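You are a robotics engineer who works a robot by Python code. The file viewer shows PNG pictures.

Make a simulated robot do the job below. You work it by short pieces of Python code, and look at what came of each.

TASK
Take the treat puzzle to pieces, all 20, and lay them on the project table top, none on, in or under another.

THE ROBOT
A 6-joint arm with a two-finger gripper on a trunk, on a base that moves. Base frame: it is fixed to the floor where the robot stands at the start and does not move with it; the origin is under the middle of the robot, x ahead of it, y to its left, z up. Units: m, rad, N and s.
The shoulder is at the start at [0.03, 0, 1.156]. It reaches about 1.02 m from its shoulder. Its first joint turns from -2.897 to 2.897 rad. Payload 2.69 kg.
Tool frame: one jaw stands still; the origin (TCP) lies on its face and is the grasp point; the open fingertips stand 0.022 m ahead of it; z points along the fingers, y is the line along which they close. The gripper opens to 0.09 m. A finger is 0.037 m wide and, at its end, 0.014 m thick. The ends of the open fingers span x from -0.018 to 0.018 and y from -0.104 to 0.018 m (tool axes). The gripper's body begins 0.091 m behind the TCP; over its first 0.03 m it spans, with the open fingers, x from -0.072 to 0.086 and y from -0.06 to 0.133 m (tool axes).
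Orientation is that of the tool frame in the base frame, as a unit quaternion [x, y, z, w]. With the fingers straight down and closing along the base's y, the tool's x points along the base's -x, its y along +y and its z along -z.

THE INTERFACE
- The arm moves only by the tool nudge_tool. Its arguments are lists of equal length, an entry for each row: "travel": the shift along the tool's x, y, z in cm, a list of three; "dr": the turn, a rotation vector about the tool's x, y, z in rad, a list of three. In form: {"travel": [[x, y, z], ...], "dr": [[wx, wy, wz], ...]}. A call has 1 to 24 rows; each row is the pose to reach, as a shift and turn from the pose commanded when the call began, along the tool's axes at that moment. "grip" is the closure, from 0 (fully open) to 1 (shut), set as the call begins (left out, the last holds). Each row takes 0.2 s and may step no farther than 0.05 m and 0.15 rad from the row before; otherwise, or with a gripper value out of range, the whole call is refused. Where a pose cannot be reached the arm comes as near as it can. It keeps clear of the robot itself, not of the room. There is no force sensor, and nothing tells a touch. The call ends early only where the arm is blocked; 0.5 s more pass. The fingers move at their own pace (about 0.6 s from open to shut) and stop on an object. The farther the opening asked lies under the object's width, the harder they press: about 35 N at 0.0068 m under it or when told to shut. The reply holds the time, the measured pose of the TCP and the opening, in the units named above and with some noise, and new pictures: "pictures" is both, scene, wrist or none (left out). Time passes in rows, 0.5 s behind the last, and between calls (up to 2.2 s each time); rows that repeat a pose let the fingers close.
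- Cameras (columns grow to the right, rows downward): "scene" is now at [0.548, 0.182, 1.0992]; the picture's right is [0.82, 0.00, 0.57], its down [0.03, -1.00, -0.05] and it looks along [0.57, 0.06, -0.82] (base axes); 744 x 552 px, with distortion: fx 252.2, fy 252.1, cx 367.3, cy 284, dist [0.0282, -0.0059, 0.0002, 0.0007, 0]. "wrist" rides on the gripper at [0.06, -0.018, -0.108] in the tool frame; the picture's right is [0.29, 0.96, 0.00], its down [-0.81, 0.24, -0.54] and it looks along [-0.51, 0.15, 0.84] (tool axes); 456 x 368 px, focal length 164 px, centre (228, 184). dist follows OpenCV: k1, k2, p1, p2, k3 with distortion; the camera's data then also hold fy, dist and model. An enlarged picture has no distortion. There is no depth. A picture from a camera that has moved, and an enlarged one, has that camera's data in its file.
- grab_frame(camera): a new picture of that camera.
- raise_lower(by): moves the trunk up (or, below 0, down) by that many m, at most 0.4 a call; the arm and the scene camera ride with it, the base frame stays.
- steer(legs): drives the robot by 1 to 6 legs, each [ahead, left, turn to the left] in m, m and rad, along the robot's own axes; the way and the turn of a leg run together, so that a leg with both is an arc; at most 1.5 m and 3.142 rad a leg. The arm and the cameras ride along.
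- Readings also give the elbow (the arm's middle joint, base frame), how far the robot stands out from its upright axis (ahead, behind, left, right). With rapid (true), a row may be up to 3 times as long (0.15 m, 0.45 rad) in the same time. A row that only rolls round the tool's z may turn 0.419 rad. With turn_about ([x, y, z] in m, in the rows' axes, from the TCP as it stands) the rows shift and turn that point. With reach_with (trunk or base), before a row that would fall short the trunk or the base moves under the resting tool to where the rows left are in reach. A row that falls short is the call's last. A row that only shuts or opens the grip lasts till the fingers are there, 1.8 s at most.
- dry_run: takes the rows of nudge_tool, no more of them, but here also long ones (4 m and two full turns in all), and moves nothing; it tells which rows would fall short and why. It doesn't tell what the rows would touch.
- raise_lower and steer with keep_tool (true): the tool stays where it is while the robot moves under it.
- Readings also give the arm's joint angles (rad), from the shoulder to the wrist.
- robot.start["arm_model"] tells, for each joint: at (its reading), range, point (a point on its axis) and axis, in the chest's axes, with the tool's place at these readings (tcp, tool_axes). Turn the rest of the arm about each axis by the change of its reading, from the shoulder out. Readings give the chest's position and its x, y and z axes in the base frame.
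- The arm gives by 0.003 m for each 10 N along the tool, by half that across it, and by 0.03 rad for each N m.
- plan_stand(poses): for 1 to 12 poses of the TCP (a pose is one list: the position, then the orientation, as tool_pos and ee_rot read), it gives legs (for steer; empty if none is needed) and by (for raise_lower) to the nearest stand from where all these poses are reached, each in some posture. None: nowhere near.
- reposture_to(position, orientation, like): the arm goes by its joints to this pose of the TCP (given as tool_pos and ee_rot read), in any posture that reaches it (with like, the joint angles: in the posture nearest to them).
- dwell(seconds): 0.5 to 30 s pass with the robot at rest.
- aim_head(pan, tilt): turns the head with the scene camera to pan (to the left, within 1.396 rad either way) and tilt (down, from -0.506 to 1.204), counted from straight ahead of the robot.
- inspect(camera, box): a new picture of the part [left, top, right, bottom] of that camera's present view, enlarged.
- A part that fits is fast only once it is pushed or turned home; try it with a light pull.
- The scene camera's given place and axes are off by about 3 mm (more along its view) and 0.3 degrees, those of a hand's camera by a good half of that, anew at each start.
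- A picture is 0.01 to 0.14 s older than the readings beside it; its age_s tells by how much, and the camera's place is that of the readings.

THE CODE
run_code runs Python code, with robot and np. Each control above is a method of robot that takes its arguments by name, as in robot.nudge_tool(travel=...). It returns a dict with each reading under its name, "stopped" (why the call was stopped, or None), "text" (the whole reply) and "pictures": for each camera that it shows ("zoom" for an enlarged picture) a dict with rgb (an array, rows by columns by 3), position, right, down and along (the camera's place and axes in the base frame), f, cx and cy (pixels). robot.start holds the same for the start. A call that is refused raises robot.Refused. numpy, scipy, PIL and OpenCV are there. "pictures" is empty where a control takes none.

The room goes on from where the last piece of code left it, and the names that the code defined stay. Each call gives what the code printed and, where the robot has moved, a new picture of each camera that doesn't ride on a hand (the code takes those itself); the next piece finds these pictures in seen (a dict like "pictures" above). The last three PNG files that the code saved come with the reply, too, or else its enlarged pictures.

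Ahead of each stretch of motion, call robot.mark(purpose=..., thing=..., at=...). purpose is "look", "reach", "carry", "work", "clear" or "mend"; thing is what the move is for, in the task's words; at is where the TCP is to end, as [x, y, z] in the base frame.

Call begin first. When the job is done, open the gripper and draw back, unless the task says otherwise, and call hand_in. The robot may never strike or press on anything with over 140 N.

Request:
begin()

```text
The code runs in /workdir/runs/start0.
time_s: 0.0
tool_pos: [0.4979, 0.0622, 1.0086]
ee_rot: [0.0, 1.0, -0.001, -0.001]
grip_width: 0.0899
joint angles: [-0.131, 0.414, 0.0, 2.037, 0.0, 0.691, 0.131]
elbow: [0.2276, 0.0267, 1.5124]
trunk travel left (down, up): [-0.225, 0.315]
robot x, y, heading: [0.0004, -0.0006, 0.001]
stands out: [0.582, 0.27, 0.27, 0.27]
chest position: [0.0029, 0.0009, 1.1564]
chest axes: [[1.0, 0.0, -0.0027], [0.0, 1.0, -0.0003], [0.0027, 0.0003, 1.0]]
head pan, tilt: [-0.606, -0.061]
at 0 s; pictures: scene
```

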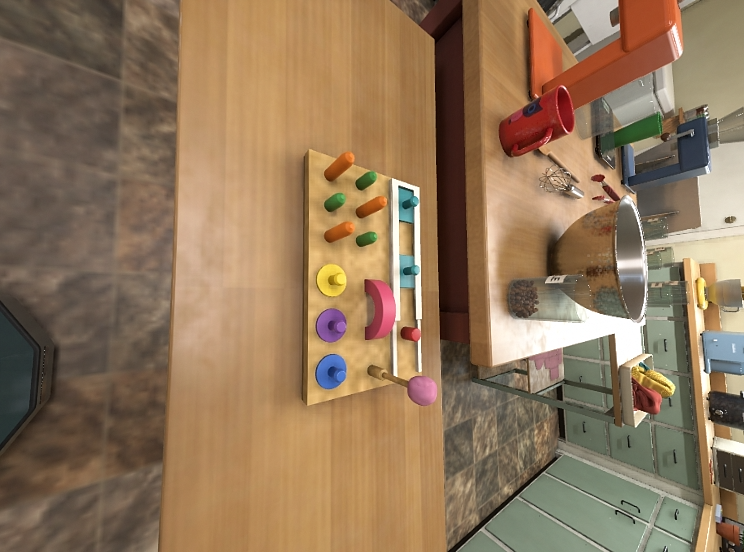

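```python
print(robot.start.keys())
for k,v in robot.start.items():
    if k!='pictures': print(k, v)
print({k:{a:b for a,b in v.items() if a!='rgb'} for k,v in robot.start['pictures'].items()})
from PIL import Image
r=robot.inspect(camera='scene', box=[280,130,460,420])
z=r['pictures']['zoom']; print(z['rgb'].shape, {a:b for a,b in z.items() if a!='rgb'})
Image.fromarray(z['rgb']).save('z0.png')
r=robot.grab_frame(camera='wrist')
z=r['pictures']['wrist']; print(z['rgb'].shape, {a:b for a,b in z.items() if a!='rgb'})
Image.fromarray(z['rgb']).resize((912,736)).save('w0.png')
```

```text
dict_keys(['stopped', 'text', 'time_s', 'tool_pos', 'ee_rot', 'grip_width', 'joint angles', 'elbow', 'trunk travel left (down, up)', 'robot x, y, heading', 'stands out', 'chest position', 'chest axes', 'head pan, tilt', 'pictures', 'arm_model'])
stopped None
text time_s: 0.0
tool_pos: [0.4979, 0.0622, 1.0086]
ee_rot: [0.0, 1.0, -0.001, -0.001]
grip_width: 0.0899
joint angles: [-0.131, 0.414, 0.0, 2.037, 0.0, 0.691, 0.131]
elbow: [0.2276, 0.0267, 1.5124]
trunk travel left (down, up): [-0.225, 0.315]
robot x, y, heading: [0.0004, -0.0006, 0.001]
stands out: [0.582, 0.27, 0.27, 0.27]
chest position: [0.0029, 0.0009, 1.1564]
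chest axes: [[1.0, 0.0, -0.0027], [0.0, 1.0, -0.0003], [0.0027, 0.0003, 1.0]]
head pan, tilt: [-0.606, -0.061]
time_s 0.0
tool_pos [0.4979, 0.0622, 1.0086]
ee_rot [0.0, 1.0, -0.001, -0.001]
grip_width 0.0899
joint angles [-0.131, 0.414, 0.0, 2.037, 0.0, 0.691, 0.131]
elbow [0.2276, 0.0267, 1.5124]
trunk travel left (down, up) [-0.225, 0.315]
robot x, y, heading [0.0004, -0.0006, 0.001]
stands out [0.582, 0.27, 0.27, 0.27]
chest position [0.0029, 0.0009, 1.1564]
chest axes [[1.0, 0.0, -0.0027], [0.0, 1.0, -0.0003], [0.0027, 0.0003, 1.0]]
head pan, tilt [-0.606, -0.061]
arm_model {'at': [-0.13125, 0.41347, 0.0, 2.03593, -0.00035, 0.69063, 0.13142], 'range': [[-2.86234, 2.86234], [-1.46608, 2.05949], [0.0, 0.0], [0.03491, 2.56563], [-2.86234, 2.86234], [-2.00713, 2.00713], [-3.00197, 3.00197]], 'point': [[0.0273, -0.0003, -0.1724], [0.0268, -0.0003, 0.0007], [0.075, 0.006, 0.1123], [0.2233, 0.0256, 0.3568], [0.3295, 0.0396, 0.2901], [0.4911, 0.0609, 0.0946], [0.4914, 0.0609, 0.0246]], 'axis': [[0.0027, 0.0003, -1.0], [-0.1308, 0.9914, -0.0001], [0.0, 0.0, 0.0], [-0.1308, 0.9914, -0.0001], [0.6349, 0.0837, -0.7681], [-0.1311, 0.9914, -0.0003], [0.0044, 0.0002, -1.0]], 'slides': [False, False, False, False, False, False, False], 'tcp': [0.4922, 0.061, -0.1434], 'tool_axes': [[-1.0, 0.0, -0.0044], [0.0, 1.0, 0.0002], [0.0044, 0.0002, -1.0]]}
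{'scene': {'position': array([0.548 , 0.182 , 1.0992]), 'right': array([8.232e-01, 2.000e-04, 5.677e-01]), 'down': array([ 0.0343, -0.9982, -0.0493]), 'along': array([ 0.5667,  0.06  , -0.8217]), 'f': 252.2, 'cx': 367.3, 'cy': 284.0, 'fy': 252.1, 'dist': array([ 0.0282, -0.0059,  0.0002,  0.0007,  0.    ]), 'model': 'radial', 'age_s': 0.019}, 'wrist': {'position': array([0.4373, 0.0437, 1.1171]), 'right': array([-2.875e-01,  9.578e-01,  3.000e-04]), 'down': array([0.8085, 0.2426, 0.5362]), 'along': array([ 0.5134,  0.1545, -0.8442]), 'f': 164.0, 'cx': 228.0, 'cy': 184.0, 'age_s': 0.048}}
(552, 744, 3) {'position': array([0.548 , 0.182 , 1.0992]), 'right': array([8.232e-01, 2.000e-04, 5.677e-01]), 'down': array([ 0.0343, -0.9982, -0.0493]), 'along': array([ 0.5667,  0.06  , -0.8217]), 'f': 483.6, 'cx': 366.9, 'cy': 292.5, 'age_s': 0.019}
(368, 456, 3) {'position': array([0.4373, 0.0437, 1.1171]), 'right': array([-2.875e-01,  9.578e-01,  3.000e-04]), 'down': array([0.8085, 0.2426, 0.5362]), 'along': array([ 0.5134,  0.1545, -0.8442]), 'f': 164.0, 'cx': 228.0, 'cy': 184.0, 'age_s': 0.048}
at 0 s; pictures: z0.png, w0.png
```

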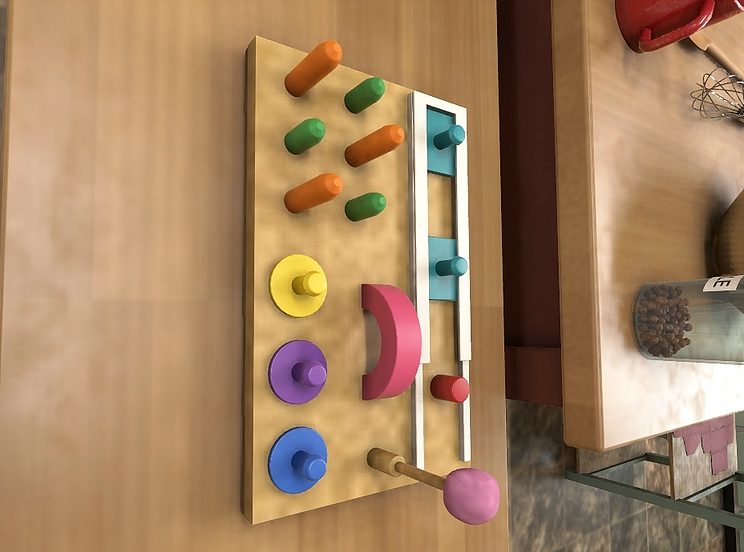

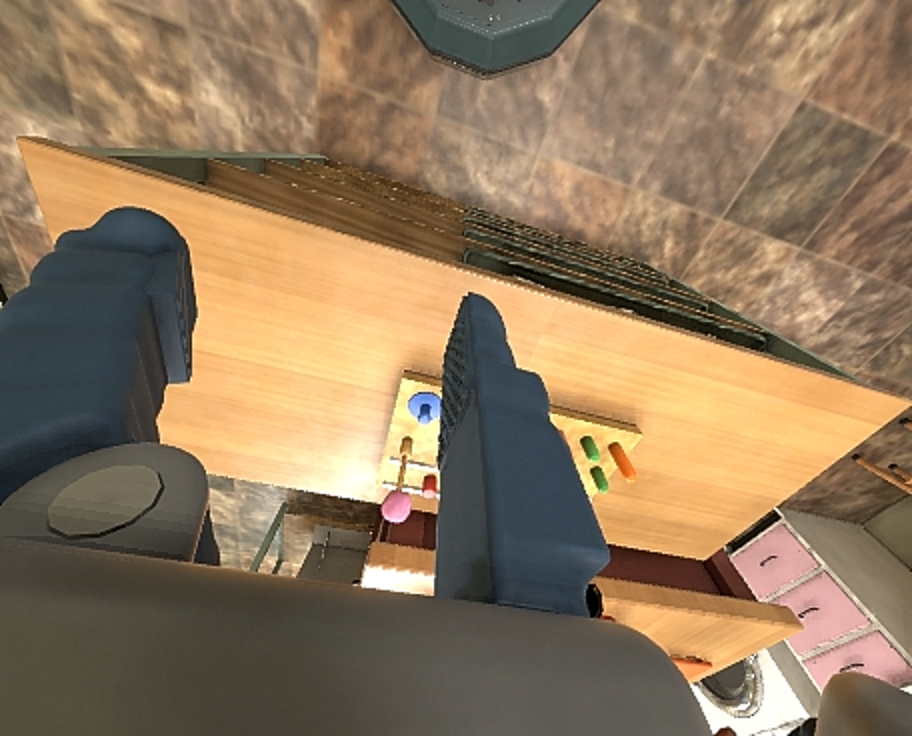

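```python
def zoom(box,name,cam='scene',rot=True):
    r=robot.inspect(camera=cam, box=box)
    z=r['pictures']['zoom']
    Image.fromarray(z['rgb']).save(name)
    print(name,z['rgb'].shape, {a:b for a,b in z.items() if a!='rgb'})
    return z
zA=zoom([300,140,424,260],'zA.png')
zB=zoom([300,250,424,342],'zB.png')
zC=zoom([316,318,450,415],'zC.png')
```

```text
zA.png (552, 744, 3) {'position': array([0.548 , 0.182 , 1.0992]), 'right': array([8.232e-01, 2.000e-04, 5.677e-01]), 'down': array([ 0.0343, -0.9982, -0.0493]), 'along': array([ 0.5667,  0.06  , -0.8217]), 'f': 1170.1, 'cx': 396.5, 'cy': 662.8, 'age_s': 0.019}
zB.png (552, 744, 3) {'position': array([0.548 , 0.182 , 1.0992]), 'right': array([8.232e-01, 2.000e-04, 5.677e-01]), 'down': array([ 0.0343, -0.9982, -0.0493]), 'along': array([ 0.5667,  0.06  , -0.8217]), 'f': 1514.0, 'cx': 403.8, 'cy': 203.9, 'age_s': 0.019}
zC.png (552, 744, 3) {'position': array([0.548 , 0.182 , 1.0992]), 'right': array([8.232e-01, 2.000e-04, 5.677e-01]), 'down': array([ 0.0343, -0.9982, -0.0493]), 'along': array([ 0.5667,  0.06  , -0.8217]), 'f': 1404.0, 'cx': 285.2, 'cy': -180.7, 'age_s': 0.019}
at 0 s; pictures: zA.png, zB.png, zC.png
```

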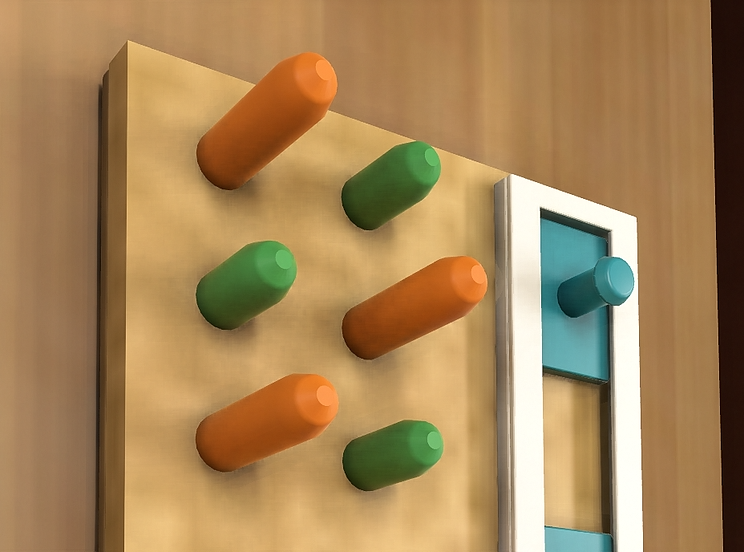

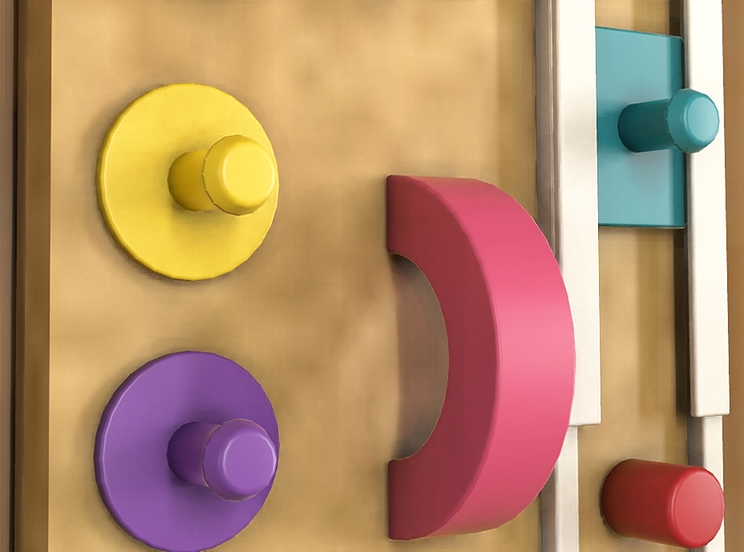

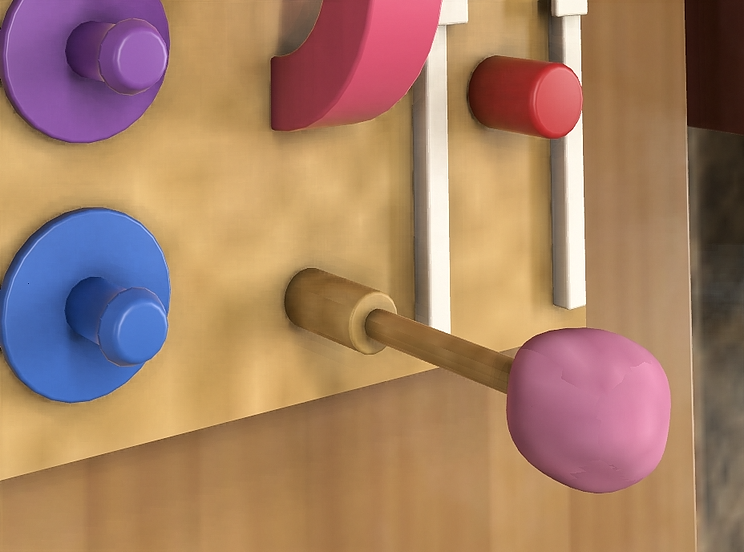

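```python
wA=zoom([180,178,242,268],'wA.png','wrist')
wB=zoom([262,192,338,254],'wB.png','wrist')
r=robot.grab_frame(camera='scene'); S0=r['pictures']['scene']
Image.fromarray(S0['rgb']).resize((1488,1104),Image.LANCZOS).save('s0.png')
```

```text
wA.png (368, 456, 3) {'position': array([0.4373, 0.0437, 1.1171]), 'right': array([-2.875e-01,  9.578e-01,  3.000e-04]), 'down': array([0.8085, 0.2426, 0.5362]), 'along': array([ 0.5134,  0.1545, -0.8442]), 'f': 670.4, 'cx': 297.5, 'cy': 24.5, 'age_s': 0.048}
wB.png (368, 456, 3) {'position': array([0.4373, 0.0437, 1.1171]), 'right': array([-2.875e-01,  9.578e-01,  3.000e-04]), 'down': array([0.8085, 0.2426, 0.5362]), 'along': array([ 0.5134,  0.1545, -0.8442]), 'f': 973.2, 'cx': -199.4, 'cy': -47.5, 'age_s': 0.048}
at 0 s; pictures: wA.png, wB.png, s0.png
```

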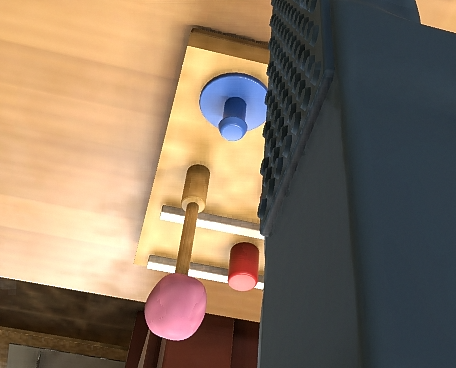

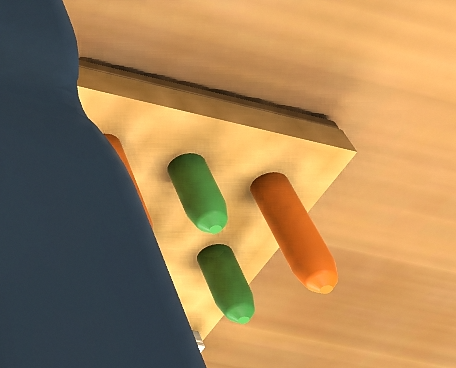

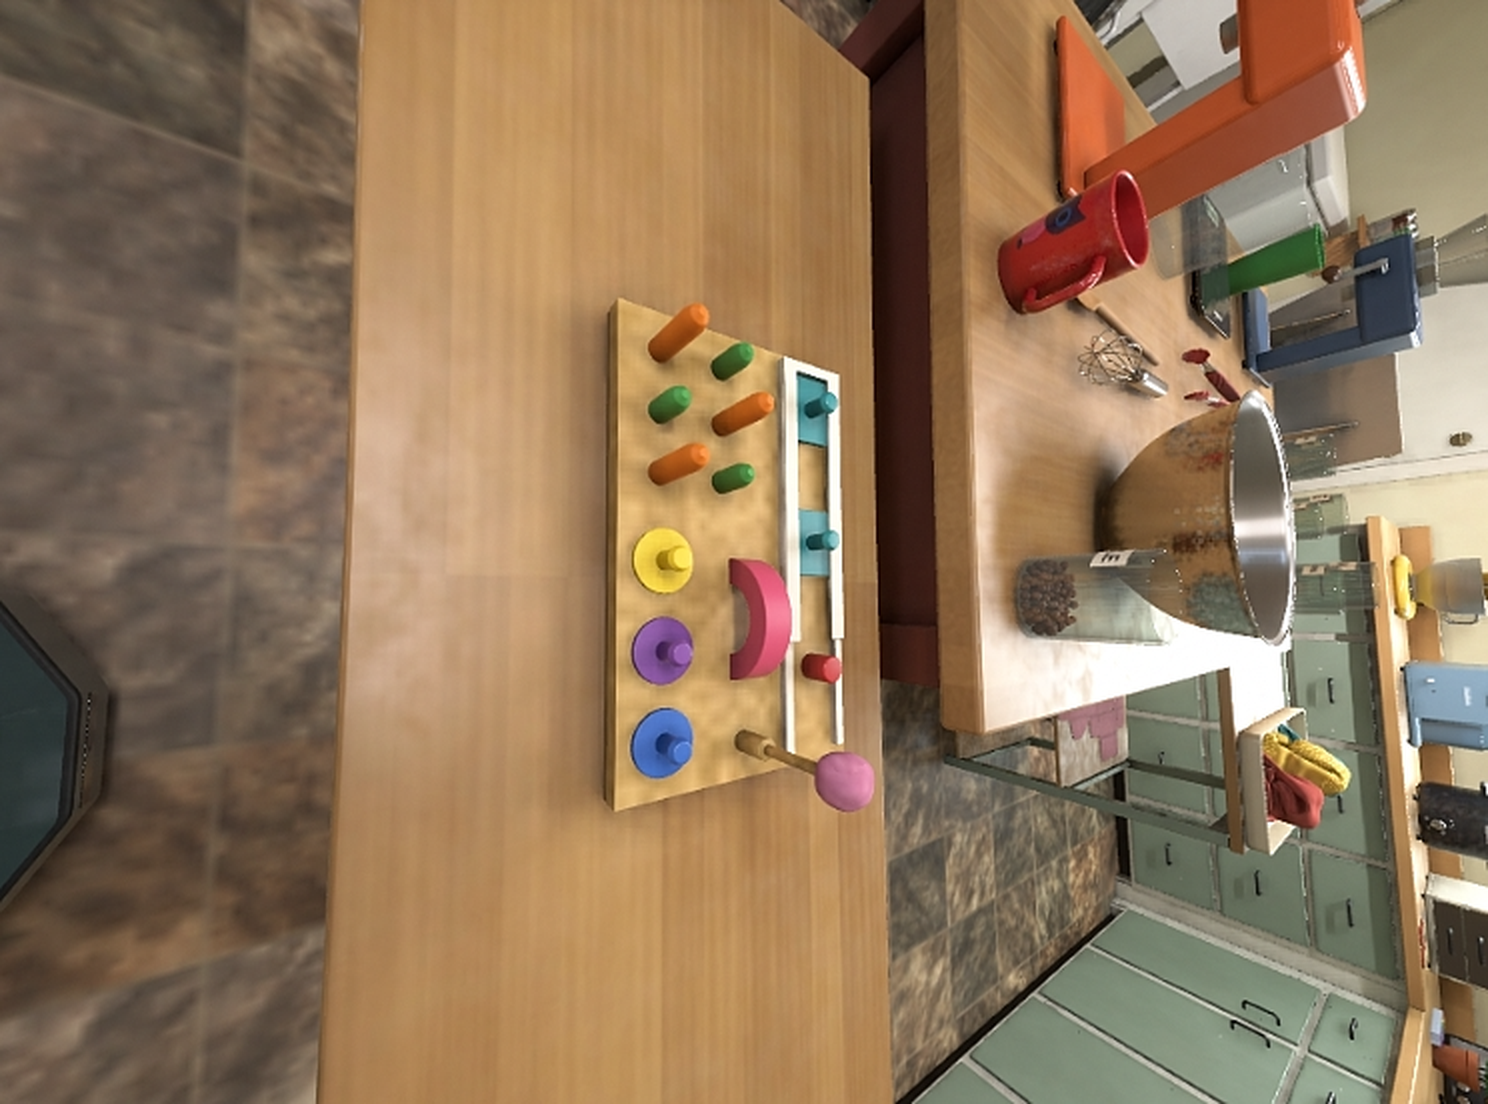

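```python
import cv2
from scipy.spatial.transform import Rotation as Rot
np.set_printoptions(precision=4,suppress=True,linewidth=160)
def ray(c,u,v):
    fy=c.get('fy',c['f'])
    x=(u-c['cx'])/c['f']; y=(v-c['cy'])/fy
    if 'dist' in c and c['dist'] is not None:
        K=np.array([[c['f'],0,c['cx']],[0,fy,c['cy']],[0,0,1.]])
        x,y=cv2.undistortPoints(np.array([[[u,v]]],float),K,np.array(c['dist'],float))[0,0]
    d=np.array(c['right'])*x+np.array(c['down'])*y+np.array(c['along'])
    return np.array(c['position'],float),d/np.linalg.norm(d)
def onz(c,u,v,z):
    o,d=ray(c,u,v); return o+d*(z-o[2])/d[2]
def tri(*obs):
    A=np.zeros((3,3));b=np.zeros(3);R=[]
    for c,u,v in obs:
        o,d=ray(c,u,v);P=np.eye(3)-np.outer(d,d);A+=P;b+=P@o;R.append((o,P))
    p=np.linalg.solve(A,b)
    return p,[round(float(np.linalg.norm(P@(p-o))),4) for o,P in R]
def proj(c,p):
    q=np.array(p,float)-np.array(c['position'])
    x=q@np.array(c['right']);y=q@np.array(c['down']);z=q@np.array(c['along'])
    x=x/z;y=y/z
    if 'dist' in c and c['dist'] is not None:
        k1,k2,p1,p2,k3=c['dist'];r2=x*x+y*y;s=1+k1*r2+k2*r2*r2+k3*r2**3
        x,y=x*s+2*p1*x*y+p2*(r2+2*x*x),y*s+p1*(r2+2*y*y)+2*p2*x*y
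    return np.array([c['cx']+c['f']*x,c['cy']+c.get('fy',c['f'])*y])
print('corner near-left top',tri((zA,128,41),(wB,356,152)))
print('orange top',tri((zA,323,70),(wB,326,289)))
print('green top near',tri((zA,283,259),(wB,215,229)))
print('green top far',tri((zA,432,157),(wB,243,320)))
print('blue top',tri((zC,136,331),(wA,232,131)))
print('red top',tri((zC,559,100),(wA,242,280)))
print('ball',tri((zC,588,410),(wA,176,307)))
print('corner near-right',tri((S0,307.5,405.5),(wA,188,45)))
print('corner far-right',tri((zC,586,326),(wA,134,263)))
print('rail end',tri((zC,576,307),(wA,147,265)))
```

```text
corner near-left top (array([0.6692, 0.3814, 0.7868]), [0.0002, 0.0002])
orange top (array([0.6986, 0.3533, 0.8472]), [0.0, 0.0])
green top near (array([0.7003, 0.3115, 0.8238]), [0.0002, 0.0002])
green top far (array([0.75  , 0.3538, 0.8253]), [0.0003, 0.0003])
blue top (array([0.7062, 0.0842, 0.8112]), [0.0009, 0.0009])
red top (array([0.8465, 0.1251, 0.8068]), [0.0005, 0.0005])
ball (array([0.7734, 0.075 , 0.8866]), [0.001, 0.001])
corner near-right (array([0.6748, 0.046 , 0.7808]), [0.0002, 0.0002])
corner far-right (array([0.8854, 0.0478, 0.7798]), [0.001, 0.001])
rail end (array([0.8726, 0.0576, 0.7885]), [0.0014, 0.0014])
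at 0 s; pictures: none, as the robot has not moved
```

```python
W0=robot.start['pictures']['wrist']
r=robot.grab_frame(camera='scene'); print(r.keys()); print(r['text'])
for zt in (0.76,):
    for uv in [(180,0),(170,280),(160,550),(435,38),(440,300),(445,550),(390,0)]:
        print(uv,onz(S0,*uv,zt))
    for uv in [(9.5,68),(456,201),(354,280),(94,236)]:
        print('w',uv,onz(W0,*uv,zt))
print('table far-left corner',tri((S0,435,38),(W0,354,280)))
def Rdown(yaw):
    return Rot.from_euler('z',yaw).as_matrix()@np.diag([-1.,1,-1])
cur=robot.start
def rel(p,R,base=None):
    b=base or cur
    p0=np.array(b['tool_pos']);R0=Rot.from_quat(b['ee_rot']).as_matrix()
    return (R0.T@(np.array(p)-p0)*100).tolist(), Rot.from_matrix(R0.T@R).as_rotvec().tolist()
def dry(poses):
    T=[rel(p,R) for p,R in poses]
    r=robot.dry_run(travel=[t[0] for t in T],dr=[t[1] for t in T])
    print(r['text']); return r
dry([([0.548,0.182,1.0],Rdown(0)),([0.548,0.182,0.85],Rdown(0))])
dry([([0.70,0.353,0.95],Rdown(0)),([0.70,0.353,0.82],Rdown(0))])
dry([([0.773,0.075,1.0],Rdown(0)),([0.773,0.075,0.88],Rdown(0))])
q=lambda R:Rot.from_matrix(R).as_quat().tolist()
print(robot.plan_stand(poses=[[0.85,0.35,0.80]+q(Rdown(0)),[0.85,0.07,0.80]+q(Rdown(0)),[0.58,0.2,0.77]+q(Rdown(0)),[0.7,0.55,0.77]+q(Rdown(0)),[0.7,-0.1,0.77]+q(Rdown(0))])['text'])
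```

```text
dict_keys(['stopped', 'text', 'taken', 'pictures'])
taken
(180, 0) [0.5291 0.5138 0.76  ]
(170, 280) [0.5293 0.2024 0.76  ]
(160, 550) [ 0.5337 -0.0642  0.76  ]
(435, 38) [0.9543 0.7312 0.76  ]
(440, 300) [0.9609 0.1804 0.76  ]
(445, 550) [ 0.9579 -0.285   0.76  ]
(390, 0) [0.8317 0.7285 0.76  ]
w (9.5, 68) [ 0.532  -0.3336  0.76  ]
w (456, 201) [0.5268 0.7284 0.76  ]
w (354, 280) [0.9532 0.7392 0.76  ]
w (94, 236) [ 0.9693 -0.2481  0.76  ]
table far-left corner (array([0.936 , 0.7112, 0.7734]), [0.0028, 0.0028])
every row is in reach
every row is in reach
every row is in reach
legs: [[0.225, 0.15, 0.0]]
by: 0.0
at 0 s; pictures: scene
```

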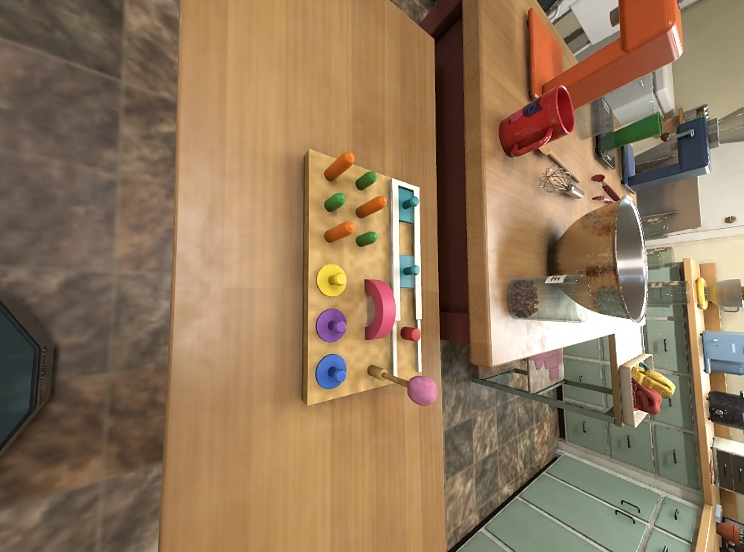

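```python
def projN(c,P):
    q=np.asarray(P,float)-np.array(c['position'])
    x=q@np.array(c['right']);y=q@np.array(c['down']);z=q@np.array(c['along'])
    x=x/z;y=y/z
    if c.get('dist') is not None:
        k1,k2,p1,p2,k3=c['dist'];r2=x*x+y*y;s=1+k1*r2+k2*r2*r2+k3*r2**3
        x,y=x*s+2*p1*x*y+p2*(r2+2*x*x),y*s+p1*(r2+2*y*y)+2*p2*x*y
    return np.stack([c['cx']+c['f']*x,c['cy']+c.get('fy',c['f'])*y],-1)
def topdown(c,z,xr,yr,res=0.0004,name=None,grid=0.01):
    xs=np.arange(xr[1],xr[0],-res);ys=np.arange(yr[1],yr[0],-res)
    X,Y=np.meshgrid(xs,ys,indexing='ij');P=np.stack([X,Y,np.full_like(X,z)],-1)
    uv=(projN(c,P)-0.5).astype(np.float32)
    im=cv2.remap(c['rgb'],uv[...,0],uv[...,1],cv2.INTER_CUBIC).copy()
    if grid:
        ov=im.copy()
        for x in np.arange(np.ceil(xr[0]/grid),xr[1]/grid):
            i=int(round((xr[1]-x*grid)/res));cv2.line(ov,(0,i),(im.shape[1],i),(0,0,0) if x%5 else (255,255,255),1)
            if x%2==0: cv2.putText(im,'%.2f'%(x*grid),(2,i+4),0,0.4,(0,0,255),1);cv2.putText(ov,'%.2f'%(x*grid),(2,i+4),0,0.4,(0,0,255),1)
        for y in np.arange(np.ceil(yr[0]/grid),yr[1]/grid):
            j=int(round((yr[1]-y*grid)/res));cv2.line(ov,(j,0),(j,im.shape[0]),(0,0,0) if y%5 else (255,255,255),1)
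            if y%2==0: cv2.putText(im,'%.2f'%(y*grid),(j-14,12),0,0.4,(0,0,255),1);cv2.putText(ov,'%.2f'%(y*grid),(j-14,12),0,0.4,(0,0,255),1)
        im=cv2.addWeighted(im,0.75,ov,0.25,0)
    if name: Image.fromarray(im).save(name)
    return im
zAll=robot.inspect(camera='scene', box=[280,140,460,415])['pictures']['zoom']
topdown(zAll,0.783,(0.65,0.91),(0.02,0.41),0.0003,'td.png')
fA=zoom([190,135,300,260],'fA.png','wrist')
fB=zoom([0,90,130,290],'fB.png','wrist')
```

```text
fA.png (368, 456, 3) {'position': array([0.4373, 0.0437, 1.1171]), 'right': array([-0.2875,  0.9578,  0.0003]), 'down': array([0.8085, 0.2426, 0.5362]), 'along': array([ 0.5134,  0.1545, -0.8442]), 'f': 482.7, 'cx': 178.0, 'cy': 144.3, 'age_s': 0.048}
fB.png (368, 456, 3) {'position': array([0.4373, 0.0437, 1.1171]), 'right': array([-0.2875,  0.9578,  0.0003]), 'down': array([0.8085, 0.2426, 0.5362]), 'along': array([ 0.5134,  0.1545, -0.8442]), 'f': 301.7, 'cx': 419.5, 'cy': 173.0, 'age_s': 0.048}
at 0 s; pictures: td.png, fA.png, fB.png
```

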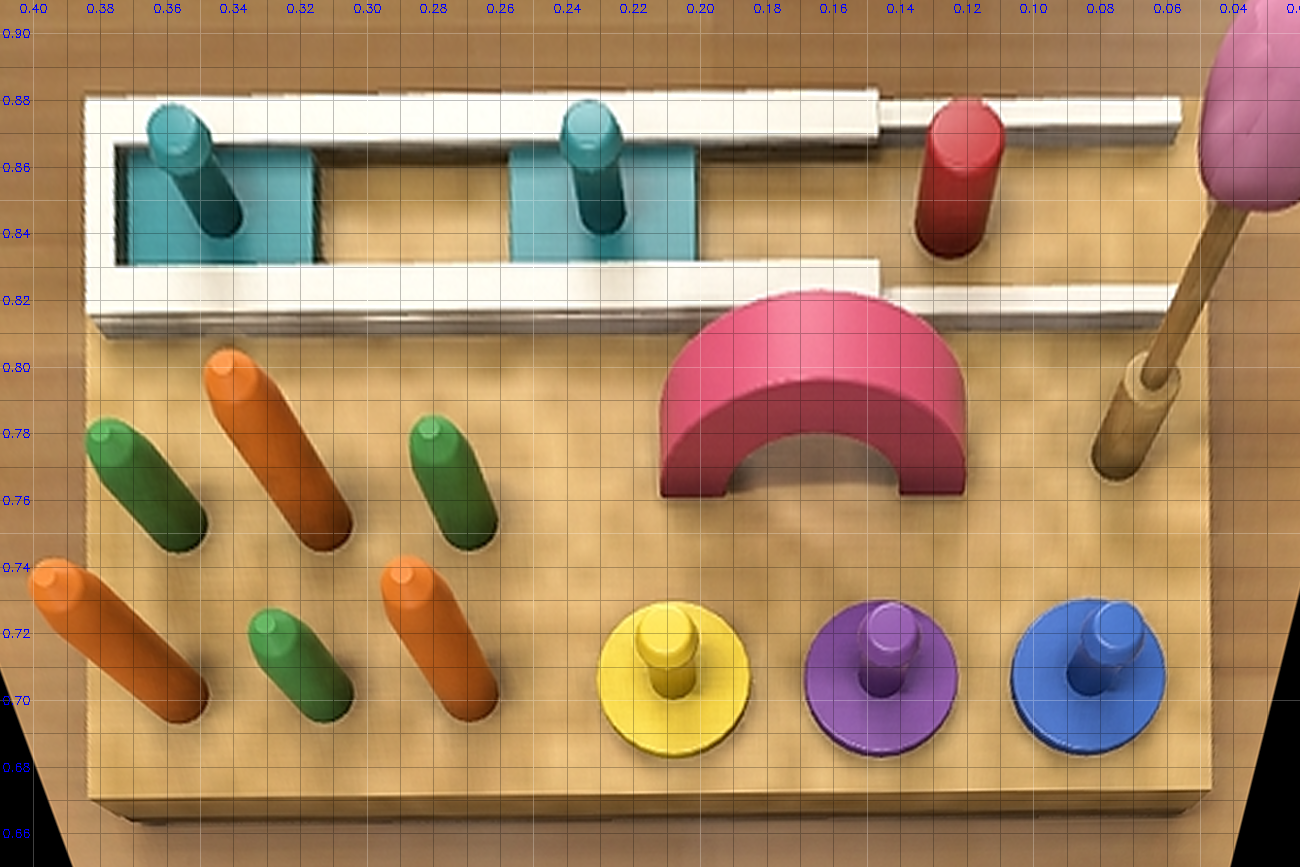

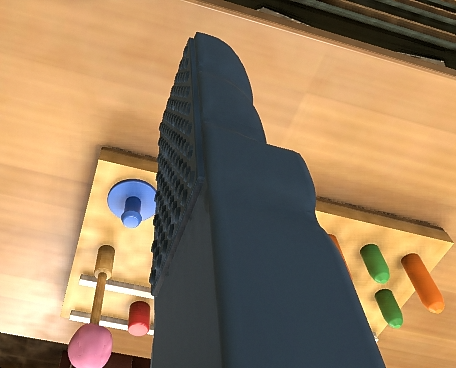

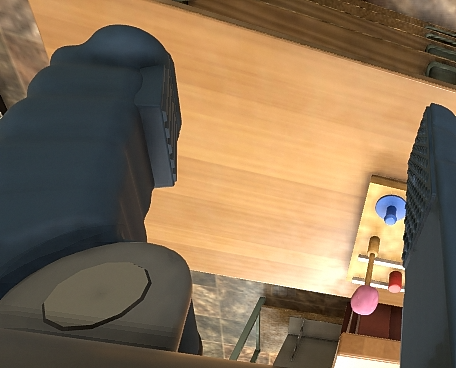

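```python
from scipy.spatial.transform import Slerp
from scipy.optimize import least_squares
AM=robot.start['arm_model']
def fk(qj):
    R=np.eye(3);t=np.zeros(3)
    for i in range(7):
        ax=np.array(AM['axis'][i]);n=np.linalg.norm(ax)
        if n<0.5: continue
        Ri=Rot.from_rotvec(ax/n*(qj[i]-AM['at'][i])).as_matrix();p=np.array(AM['point'][i])
        t=t+R@(p-Ri@p);R=R@Ri
    return R@np.array(AM['tcp'])+t, R@np.array(AM['tool_axes']).T
def ik(p,R,q0,chest=None):
    c=np.array(chest if chest is not None else cur['chest position'])
    Rc=np.array(cur['chest axes']).T
    def f(x):
        qj=np.insert(x,2,0);pp,RR=fk(qj)
        return np.r_[Rc@pp+c-p,0.2*Rot.from_matrix(Rc@RR@R.T).as_rotvec()]
    s=least_squares(f,np.delete(q0,2))
    return np.insert(s.x,2,0),np.linalg.norm(s.fun)
def Rt(yaw,tilt=0.0,roll=0.0):
    # yaw about vertical; tilt>0 swings the fingers toward the side away from the wrist camera; roll about tool x
    return Rdown(yaw)@Rot.from_euler('y',-tilt).as_matrix()@Rot.from_euler('x',roll).as_matrix()
print(Rt(0,0.785)[:,2], Rt(np.pi/2,0.785)[:,2])
def pose(b=None):
    b=b or cur
    return np.array(b['tool_pos']),Rot.from_quat(b['ee_rot']).as_matrix()
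def plan(wps,start=None,blend=0.03,vmax=0.045,wmax=0.135,v0=0.012,v1=0.008,acc=0.012):
    """wps: list of (p,R[,vlim]); returns rows (p,R) along a corner-rounded path with eased ends"""
    p0,R0=start or pose()
    P=[np.array(p0,float)]+[np.array(w[0],float) for w in wps];Rs=[R0]+[w[1] for w in wps]
    VL=[w[2] if len(w)>2 else vmax for w in wps]
    n=len(P)-1;L=[np.linalg.norm(P[i+1]-P[i]) for i in range(n)]
    RV=[Rot.from_matrix(Rs[i+1]@Rs[i].T).as_rotvec() for i in range(n)]
    def at(u):
        i=min(int(u),n-1);a=u-i
        return P[i]+a*(P[i+1]-P[i]),Rot.from_rotvec(a*RV[i])*Rot.from_matrix(Rs[i])
    bl=blend if np.iterable(blend) else [blend]*(n-1)
    pts=[];ua=0
    for i in range(n):
        ub=i+1
        if i<n-1:
            b1=min(0.5,bl[i]/max(L[i],1e-6));b2=min(0.5,bl[i]/max(L[i+1],1e-6));ub=i+1-b1
        for u in np.linspace(ua,ub,60,endpoint=(i==n-1)): pts.append(at(u)+(VL[i],))
        if i<n-1:
            A=at(ub);B=at(i+1+b2);C=(P[i+1],Rot.from_matrix(Rs[i+1]))
            ra=(A[1]*C[1].inv()).as_rotvec();rb=(B[1]*C[1].inv()).as_rotvec()
            for t in np.linspace(0,1,30,endpoint=False):
                pts.append(((1-t)**2*A[0]+2*t*(1-t)*C[0]+t*t*B[0],Rot.from_rotvec((1-t)**2*ra+t*t*rb)*C[1],max(VL[i],VL[i+1])))
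            ua=i+1+b2
    pp=np.array([a[0] for a in pts]);rr=Rot.concatenate([a[1] for a in pts]);vl=np.array([a[2] for a in pts])
    ds=np.maximum(np.linalg.norm(np.diff(pp,axis=0),axis=1),(rr[1:]*rr[:-1].inv()).magnitude()*vmax/wmax)+1e-9
    v=vl.copy();v[0]=min(v[0],v0);v[-1]=min(v[-1],v1)
    for i in range(1,len(v)): v[i]=min(v[i],np.sqrt(v[i-1]**2+2*acc*ds[i-1]))
    for i in range(len(v)-2,-1,-1): v[i]=min(v[i],np.sqrt(v[i+1]**2+2*acc*ds[i]))
    T=np.r_[0,np.cumsum(ds/(0.5*(v[1:]+v[:-1])))]
    N=max(1,int(np.ceil(T[-1])));ts=np.linspace(0,T[-1],N+1)[1:];ts[-1]=T[-1]
    sl=Slerp(T,rr)
    return [(np.array([np.interp(t,T,pp[:,k]) for k in range(3)]),sl(t).as_matrix()) for t in ts]
def checkq(rows,q0=None,chest=None,show=True):
    qj=np.array(q0 if q0 is not None else cur['joint angles'],float);mx=0;Q=[]
    for p,R in rows:
        qn,e=ik(p,R,qj,chest);mx=max(mx,np.abs(qn-qj).max());qj=qn;Q.append(np.r_[qj,e])
    Q=np.array(Q)
    if show: print('n',len(rows),'max step',round(mx,3),'\n min',Q.min(0),'\n max',Q.max(0),'\n end',Q[-1])
    return qj
ball=np.array([0.7735,0.075,0.886])
for yaw in (0,0.5,0.8,1.2):
    Rg=Rt(yaw,0.785);pre=ball-Rg[:,2]*0.08
    rows=plan([(pre,Rg),(ball,Rg)]);print('yaw',yaw);qj=checkq(rows)
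    Rl=Rt(np.pi/2,-0.66)
    rows=plan([(ball+[0,0,0.06],Rg),([0.64,-0.10,0.90],Rl),([0.64,-0.12,0.785],Rl)],start=(ball,Rg));checkq(rows,qj)
```

```text
[ 0.7068  0.     -0.7074] [ 0.      0.7068 -0.7074]
yaw 0
n 10 max step 1.545 
 min [-0.1421  0.4388  0.      1.6442 -2.796   0.086   0.1441  0.    ] 
 max [-0.1286  0.9628  0.      2.0204 -0.0143  0.6328  2.9045  0.    ] 
 end [-0.1286  0.9628  0.      1.6442 -2.7842  0.2621  2.8866  0.    ]
n 21 max step 1.399 
 min [-0.1286  0.8246  0.      1.444  -2.7515  0.0625 -0.8333  0.    ] 
 max [-0.0416  1.1738  0.      1.6672 -0.2918  0.904   2.8528  0.    ] 
 end [-0.0416  1.1738  0.      1.444  -0.9728  0.8348 -0.7402  0.    ]
yaw 0.5
n 11 max step 0.689 
 min [-0.1236  0.4369  0.      1.5825  0.0078  0.2248 -2.3785  0.    ] 
 max [0.0496 0.987  0.     2.0207 1.9536 0.6419 0.0907 0.    ] 
 end [ 0.0105  0.987   0.      1.5825  1.9446  0.3801 -2.3477  0.    ]
n 19 max step 0.38 
 min [-0.0679  0.8497  0.      1.444  -0.9728  0.3271 -2.2912  0.    ] 
 max [ 0.0239  1.1738  0.      1.604   1.8921  0.9013 -0.7402  0.    ] 
 end [-0.0416  1.1738  0.      1.444  -0.9728  0.8348 -0.7402  0.    ]
yaw 0.8
n 12 max step 0.408 
 min [-0.1202  0.4365  0.      1.4498  0.0164  0.3697 -2.1429  0.    ] 
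 max [0.1323 1.0406 0.     2.0194 1.4462 0.6504 0.0702 0.    ] 
 end [ 0.0737  1.0406  0.      1.4498  1.4462  0.5779 -2.1238  0.    ]
n 18 max step 0.236 
 min [-0.067   0.8821  0.      1.4376 -0.9728  0.5612 -2.0867  0.    ] 
 max [ 0.0739  1.1738  0.      1.5235  1.4151  0.9003 -0.7402  0.    ] 
 end [-0.0416  1.1738  0.      1.444  -0.9728  0.8348 -0.7402  0.    ]
yaw 1.2
n 15 max step 0.274 
 min [-0.1193  0.4354  0.      1.1629  0.0204  0.5092 -2.0448  0.    ] 
 max [0.1862 1.1623 0.     2.0178 1.0472 0.9479 0.0629 0.    ] 
 end [ 0.12    1.1623  0.      1.1629  1.0472  0.912  -2.0381  0.    ]
n 17 max step 0.175 
 min [-0.066   0.9095  0.      1.1756 -0.9728  0.7914 -2.019   0.    ] 
 max [ 0.12    1.1738  0.      1.5217  1.0356  0.9313 -0.7402  0.    ] 
 end [-0.0416  1.1738  0.      1.444  -0.9728  0.8348 -0.7402  0.    ]
at 0 s; pictures: none, as the robot has not moved
```

```python
LOG=[]
def go(rows,grip=None,pics=None,hold=0,quiet=False):
    global cur
    p0,R0=pose()
    rows=[(p0,R0)]*hold+list(rows)
    assert len(rows)<=24,len(rows)
    T=[rel(p,R) for p,R in rows]
    kw={}
    if grip is not None: kw['grip']=float(grip)
    if pics: kw['pictures']=pics
    r=robot.nudge_tool(travel=[t[0] for t in T],dr=[t[1] for t in T],**kw)
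    cur=r;LOG.append({k:v for k,v in r.items() if k!='pictures'})
    p,R=pose()
    if not quiet or r['stopped']:
        print('t',r['time_s'],'n',len(rows),'pos',p,'err mm',(p-rows[-1][0])*1000,'rot err',Rot.from_matrix(R@rows[-1][1].T).as_rotvec(),'w',r['grip_width'],'stopped',r['stopped'])
    return r
def G(w): return float(np.clip(1-w/0.09,0,1))
def save(c,name,s=1):
    im=Image.fromarray(c['rgb'])
    if s!=1: im=im.resize((int(im.width*s),int(im.height*s)),Image.BICUBIC)
    im.save(name)
def frame(cam): 
    c=robot.grab_frame(camera=cam)['pictures'][cam];c['tool']=pose();c['cam']=cam;return c
def zm(cam,box):
    c=robot.inspect(camera=cam,box=[int(round(b)) for b in box])['pictures']['zoom'];c['tool']=pose();c['cam']=cam;return c
Rg=Rt(1.35,0.785)
tcp_g=ball+Rg@np.array([0,0.0205,-0.004])
pre=tcp_g-Rg[:,2]*0.06
rows=plan([(tcp_g-Rg[:,2]*0.12,Rg),(pre,Rg)],blend=0.04);checkq(rows)
robot.mark(purpose='reach',thing='lollipop piece of the treat puzzle',at=tcp_g.tolist())
r=go(rows,grip=G(0.055));print(r['text'])
W1=frame('wrist');save(W1,'w1.png',2)
```

```text
n 15 max step 0.264 
 min [-0.117   0.4321  0.      1.1833  0.0227  0.5597 -2.0912  0.    ] 
 max [0.2337 1.0876 0.     2.0193 0.9305 1.1174 0.0561 0.    ] 
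 end [ 0.1887  1.0876  0.      1.1833  0.9305  1.0782 -2.0912  0.    ]
t 4.2 n 15 pos [0.7434 0.0346 0.9336] err mm [-0.1905 -0.751   2.3272] rot err [ 0.0006 -0.0021 -0.004 ] w 0.0549 stopped None
time_s: 4.2
tool_pos: [0.7434, 0.0346, 0.9336]
ee_rot: [-0.576, 0.722, 0.238, 0.3]
grip_width: 0.0549
joint angles: [0.19, 1.061, 0.0, 1.218, 0.937, 1.07, -2.103]
elbow: [0.3949, -0.0687, 1.3213]
joints allow a turn about the tool's z of: [5.061, -0.873]
trunk travel left (down, up): [-0.225, 0.315]
robot x, y, heading: [0.0004, -0.0006, 0.001]
stands out: [0.819, 0.27, 0.27, 0.27]
chest position: [0.0042, -0.0007, 1.1565]
chest axes: [[1.0, 0.0, -0.0041], [0.0, 1.0, 0.0006], [0.0041, -0.0006, 1.0]]
head pan, tilt: [-0.606, -0.061]
at 4 s; pictures: scene, w1.png
```

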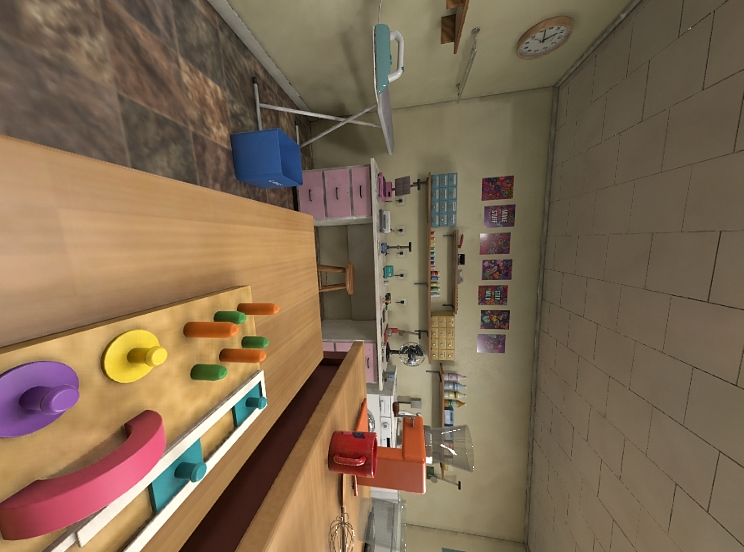

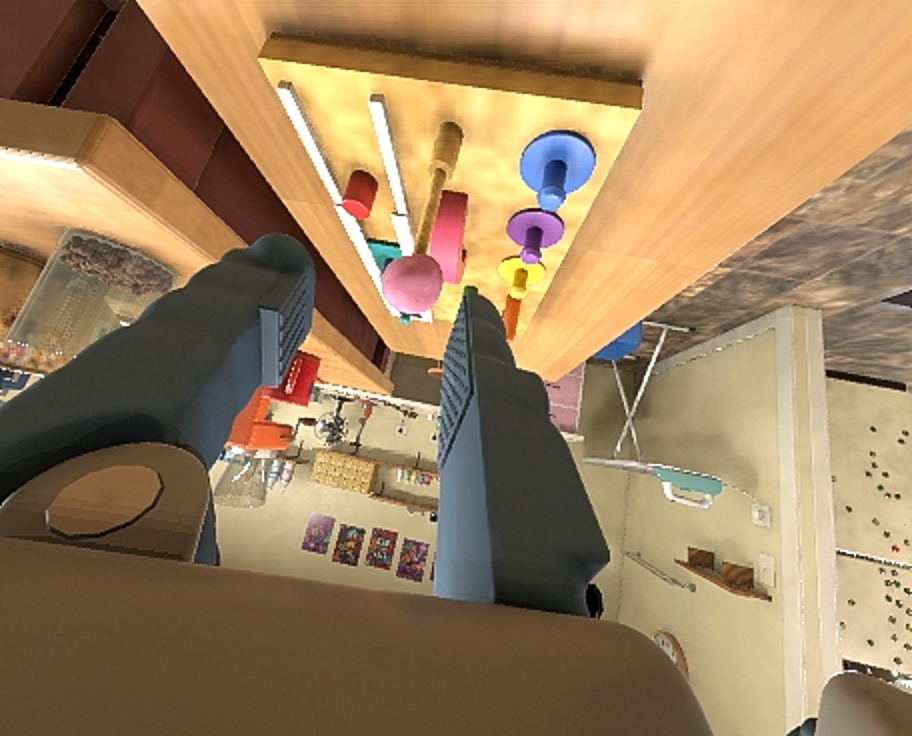

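```python
S1=frame('scene')
def intool(c,ps):
    p,R=ps
    return R.T@(np.array(c['position'])-p), (R.T@np.array([c['right'],c['down'],c['along']]).T).T
print({a:b for a,b in S1.items() if a!='rgb'})
print(intool(S0,pose(robot.start)));print(intool(S1,pose()))
print(intool(W0,pose(robot.start)));print(intool(W1,pose()))
for c in (zA,zB,zC,zAll,S0): c['tool']=pose(robot.start);c['cam']='scene'
for c in (wA,wB,W0,fA,fB): c['tool']=pose(robot.start);c['cam']='wrist'
w1a=zm('wrist',[120,10,330,180]);save(w1a,'a.png',2.5)
w1b=zm('wrist',[170,55,290,165]);save(w1b,'b.png',2.5)
```

```text
{'position': array([0.6193, 0.0337, 1.0334]), 'right': array([0.04  , 0.1747, 0.9838]), 'down': array([ 0.9865, -0.1636, -0.011 ]), 'along': array([ 0.1591,  0.9709, -0.1789]), 'f': 252.2, 'cx': 367.3, 'cy': 284.0, 'fy': 252.1, 'dist': array([ 0.0282, -0.0059,  0.0002,  0.0007,  0.    ]), 'model': 'radial', 'age_s': 0.018, 'tool': (array([0.7434, 0.0346, 0.9336]), array([[-0.1562, -0.9748,  0.1591],
       [-0.6891,  0.2229,  0.6895],
       [-0.7076, -0.0019, -0.7066]])), 'cam': 'scene'}
(array([-0.0499,  0.1196, -0.0909]), array([[-0.8221, -0.0009, -0.5693],
       [-0.0344, -0.9981,  0.0512],
       [-0.5683,  0.0616,  0.8204]]))
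(array([-0.0506,  0.1206, -0.0909]), array([[-0.8228, -0.0019, -0.5684],
       [-0.0336, -0.9981,  0.0519],
       [-0.5674,  0.0617,  0.8211]]))
(array([ 0.0608, -0.0187, -0.1083]), array([[ 0.2875,  0.9578, -0.0016],
       [-0.8074,  0.2415, -0.5383],
       [-0.5151,  0.1562,  0.8429]]))
(array([ 0.0609, -0.0178, -0.1088]), array([[ 0.287 ,  0.958 , -0.0014],
       [-0.8089,  0.2416, -0.5361],
       [-0.5132,  0.155 ,  0.8442]]))
at 4 s; pictures: a.png, b.png
```

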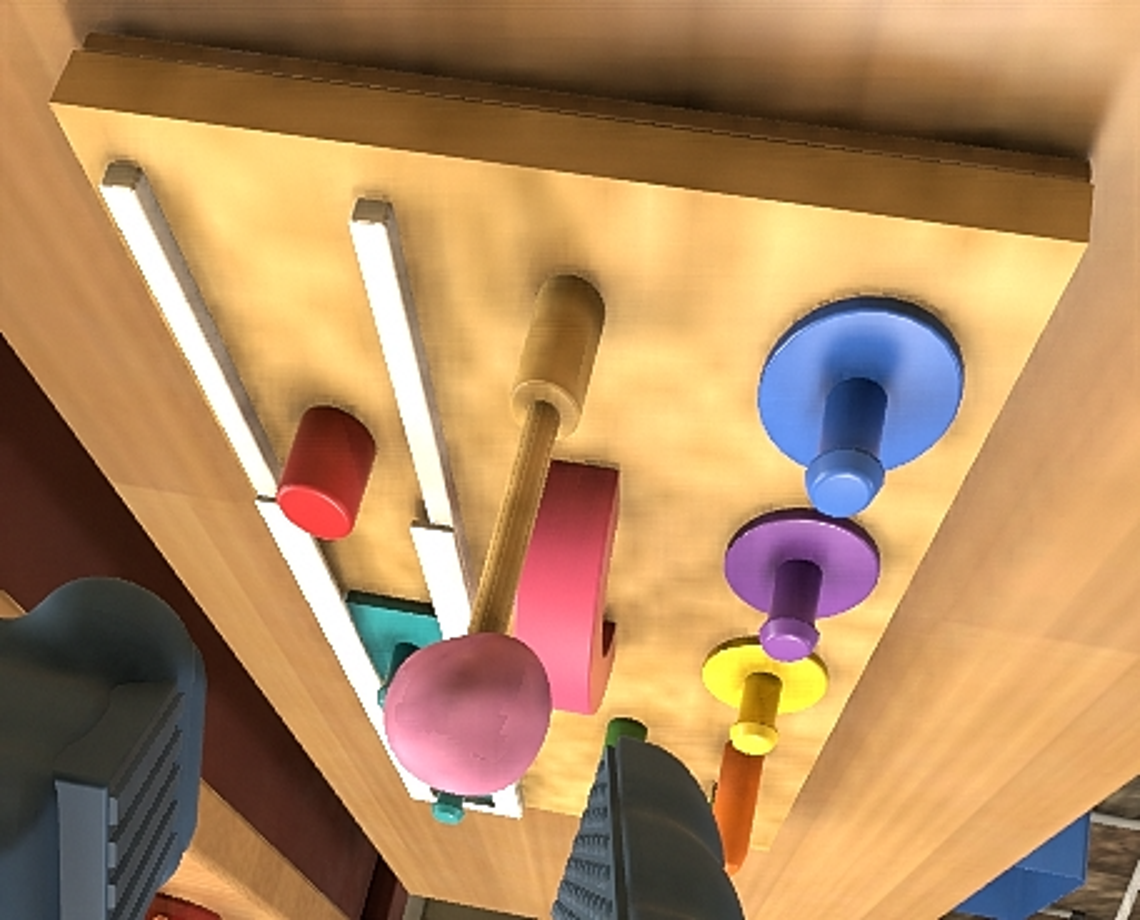

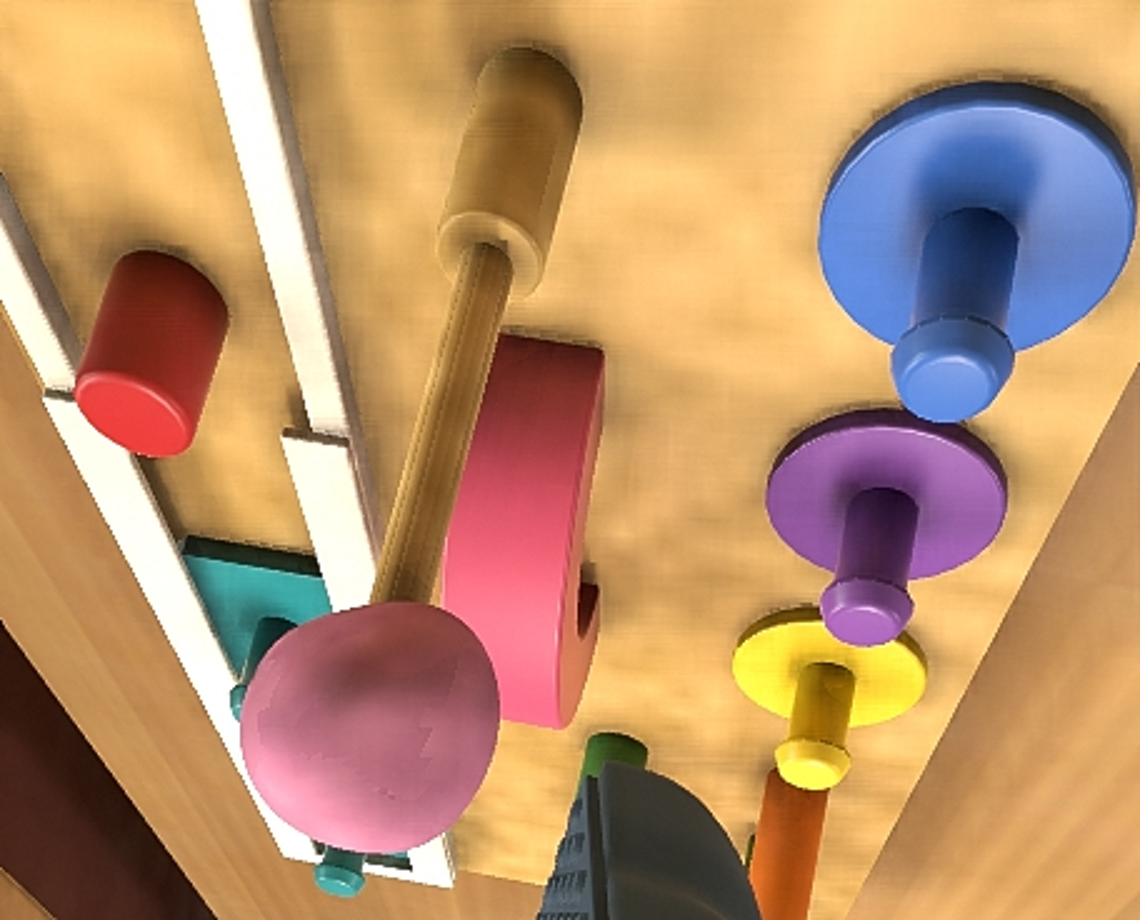

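```python
s1a=zm('scene',[0,280,290,552])
s1b=zm('scene',[170,275,290,395])
robot.mark(purpose='look',thing='lollipop piece and fingertips',at=cur['tool_pos'])
r=robot.aim_head(pan=0.25,tilt=0.6);cur=r;print(r['text'])
S2=frame('scene');print(intool(S2,pose()))
W2=frame('wrist');print(intool(W2,pose()),W2['position'],W1['position'])
save(s1a,'a.png',1.5);save(s1b,'b.png',1.5)
```

```text
time_s: 5.7
tool_pos: [0.7419, 0.0349, 0.934]
ee_rot: [-0.576, 0.722, 0.238, 0.3]
grip_width: 0.0549
joint angles: [0.19, 1.059, 0.0, 1.222, 0.937, 1.07, -2.103]
elbow: [0.3978, -0.0703, 1.3227]
trunk travel left (down, up): [-0.225, 0.315]
robot x, y, heading: [0.0004, -0.0006, 0.001]
stands out: [0.818, 0.27, 0.27, 0.27]
chest position: [0.0042, -0.0008, 1.1565]
chest axes: [[1.0, 0.0, -0.0041], [0.0, 1.0, 0.0006], [0.0041, -0.0006, 1.0]]
head pan, tilt: [0.251, 0.599]
(array([ 0.0217,  0.0593, -0.0781]), array([[-0.9688, -0.0002,  0.2481],
       [-0.139 , -0.8278, -0.5435],
       [ 0.2054, -0.5611,  0.8019]]))
(array([ 0.061 , -0.0189, -0.1091]), array([[ 0.2895,  0.9571, -0.0014],
       [-0.8079,  0.2435, -0.5365],
       [-0.5132,  0.1564,  0.8439]])) [ 0.7334 -0.0866  0.968 ] [ 0.7339 -0.0863  0.9674]
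at 6 s; pictures: scene, a.png, b.png
```

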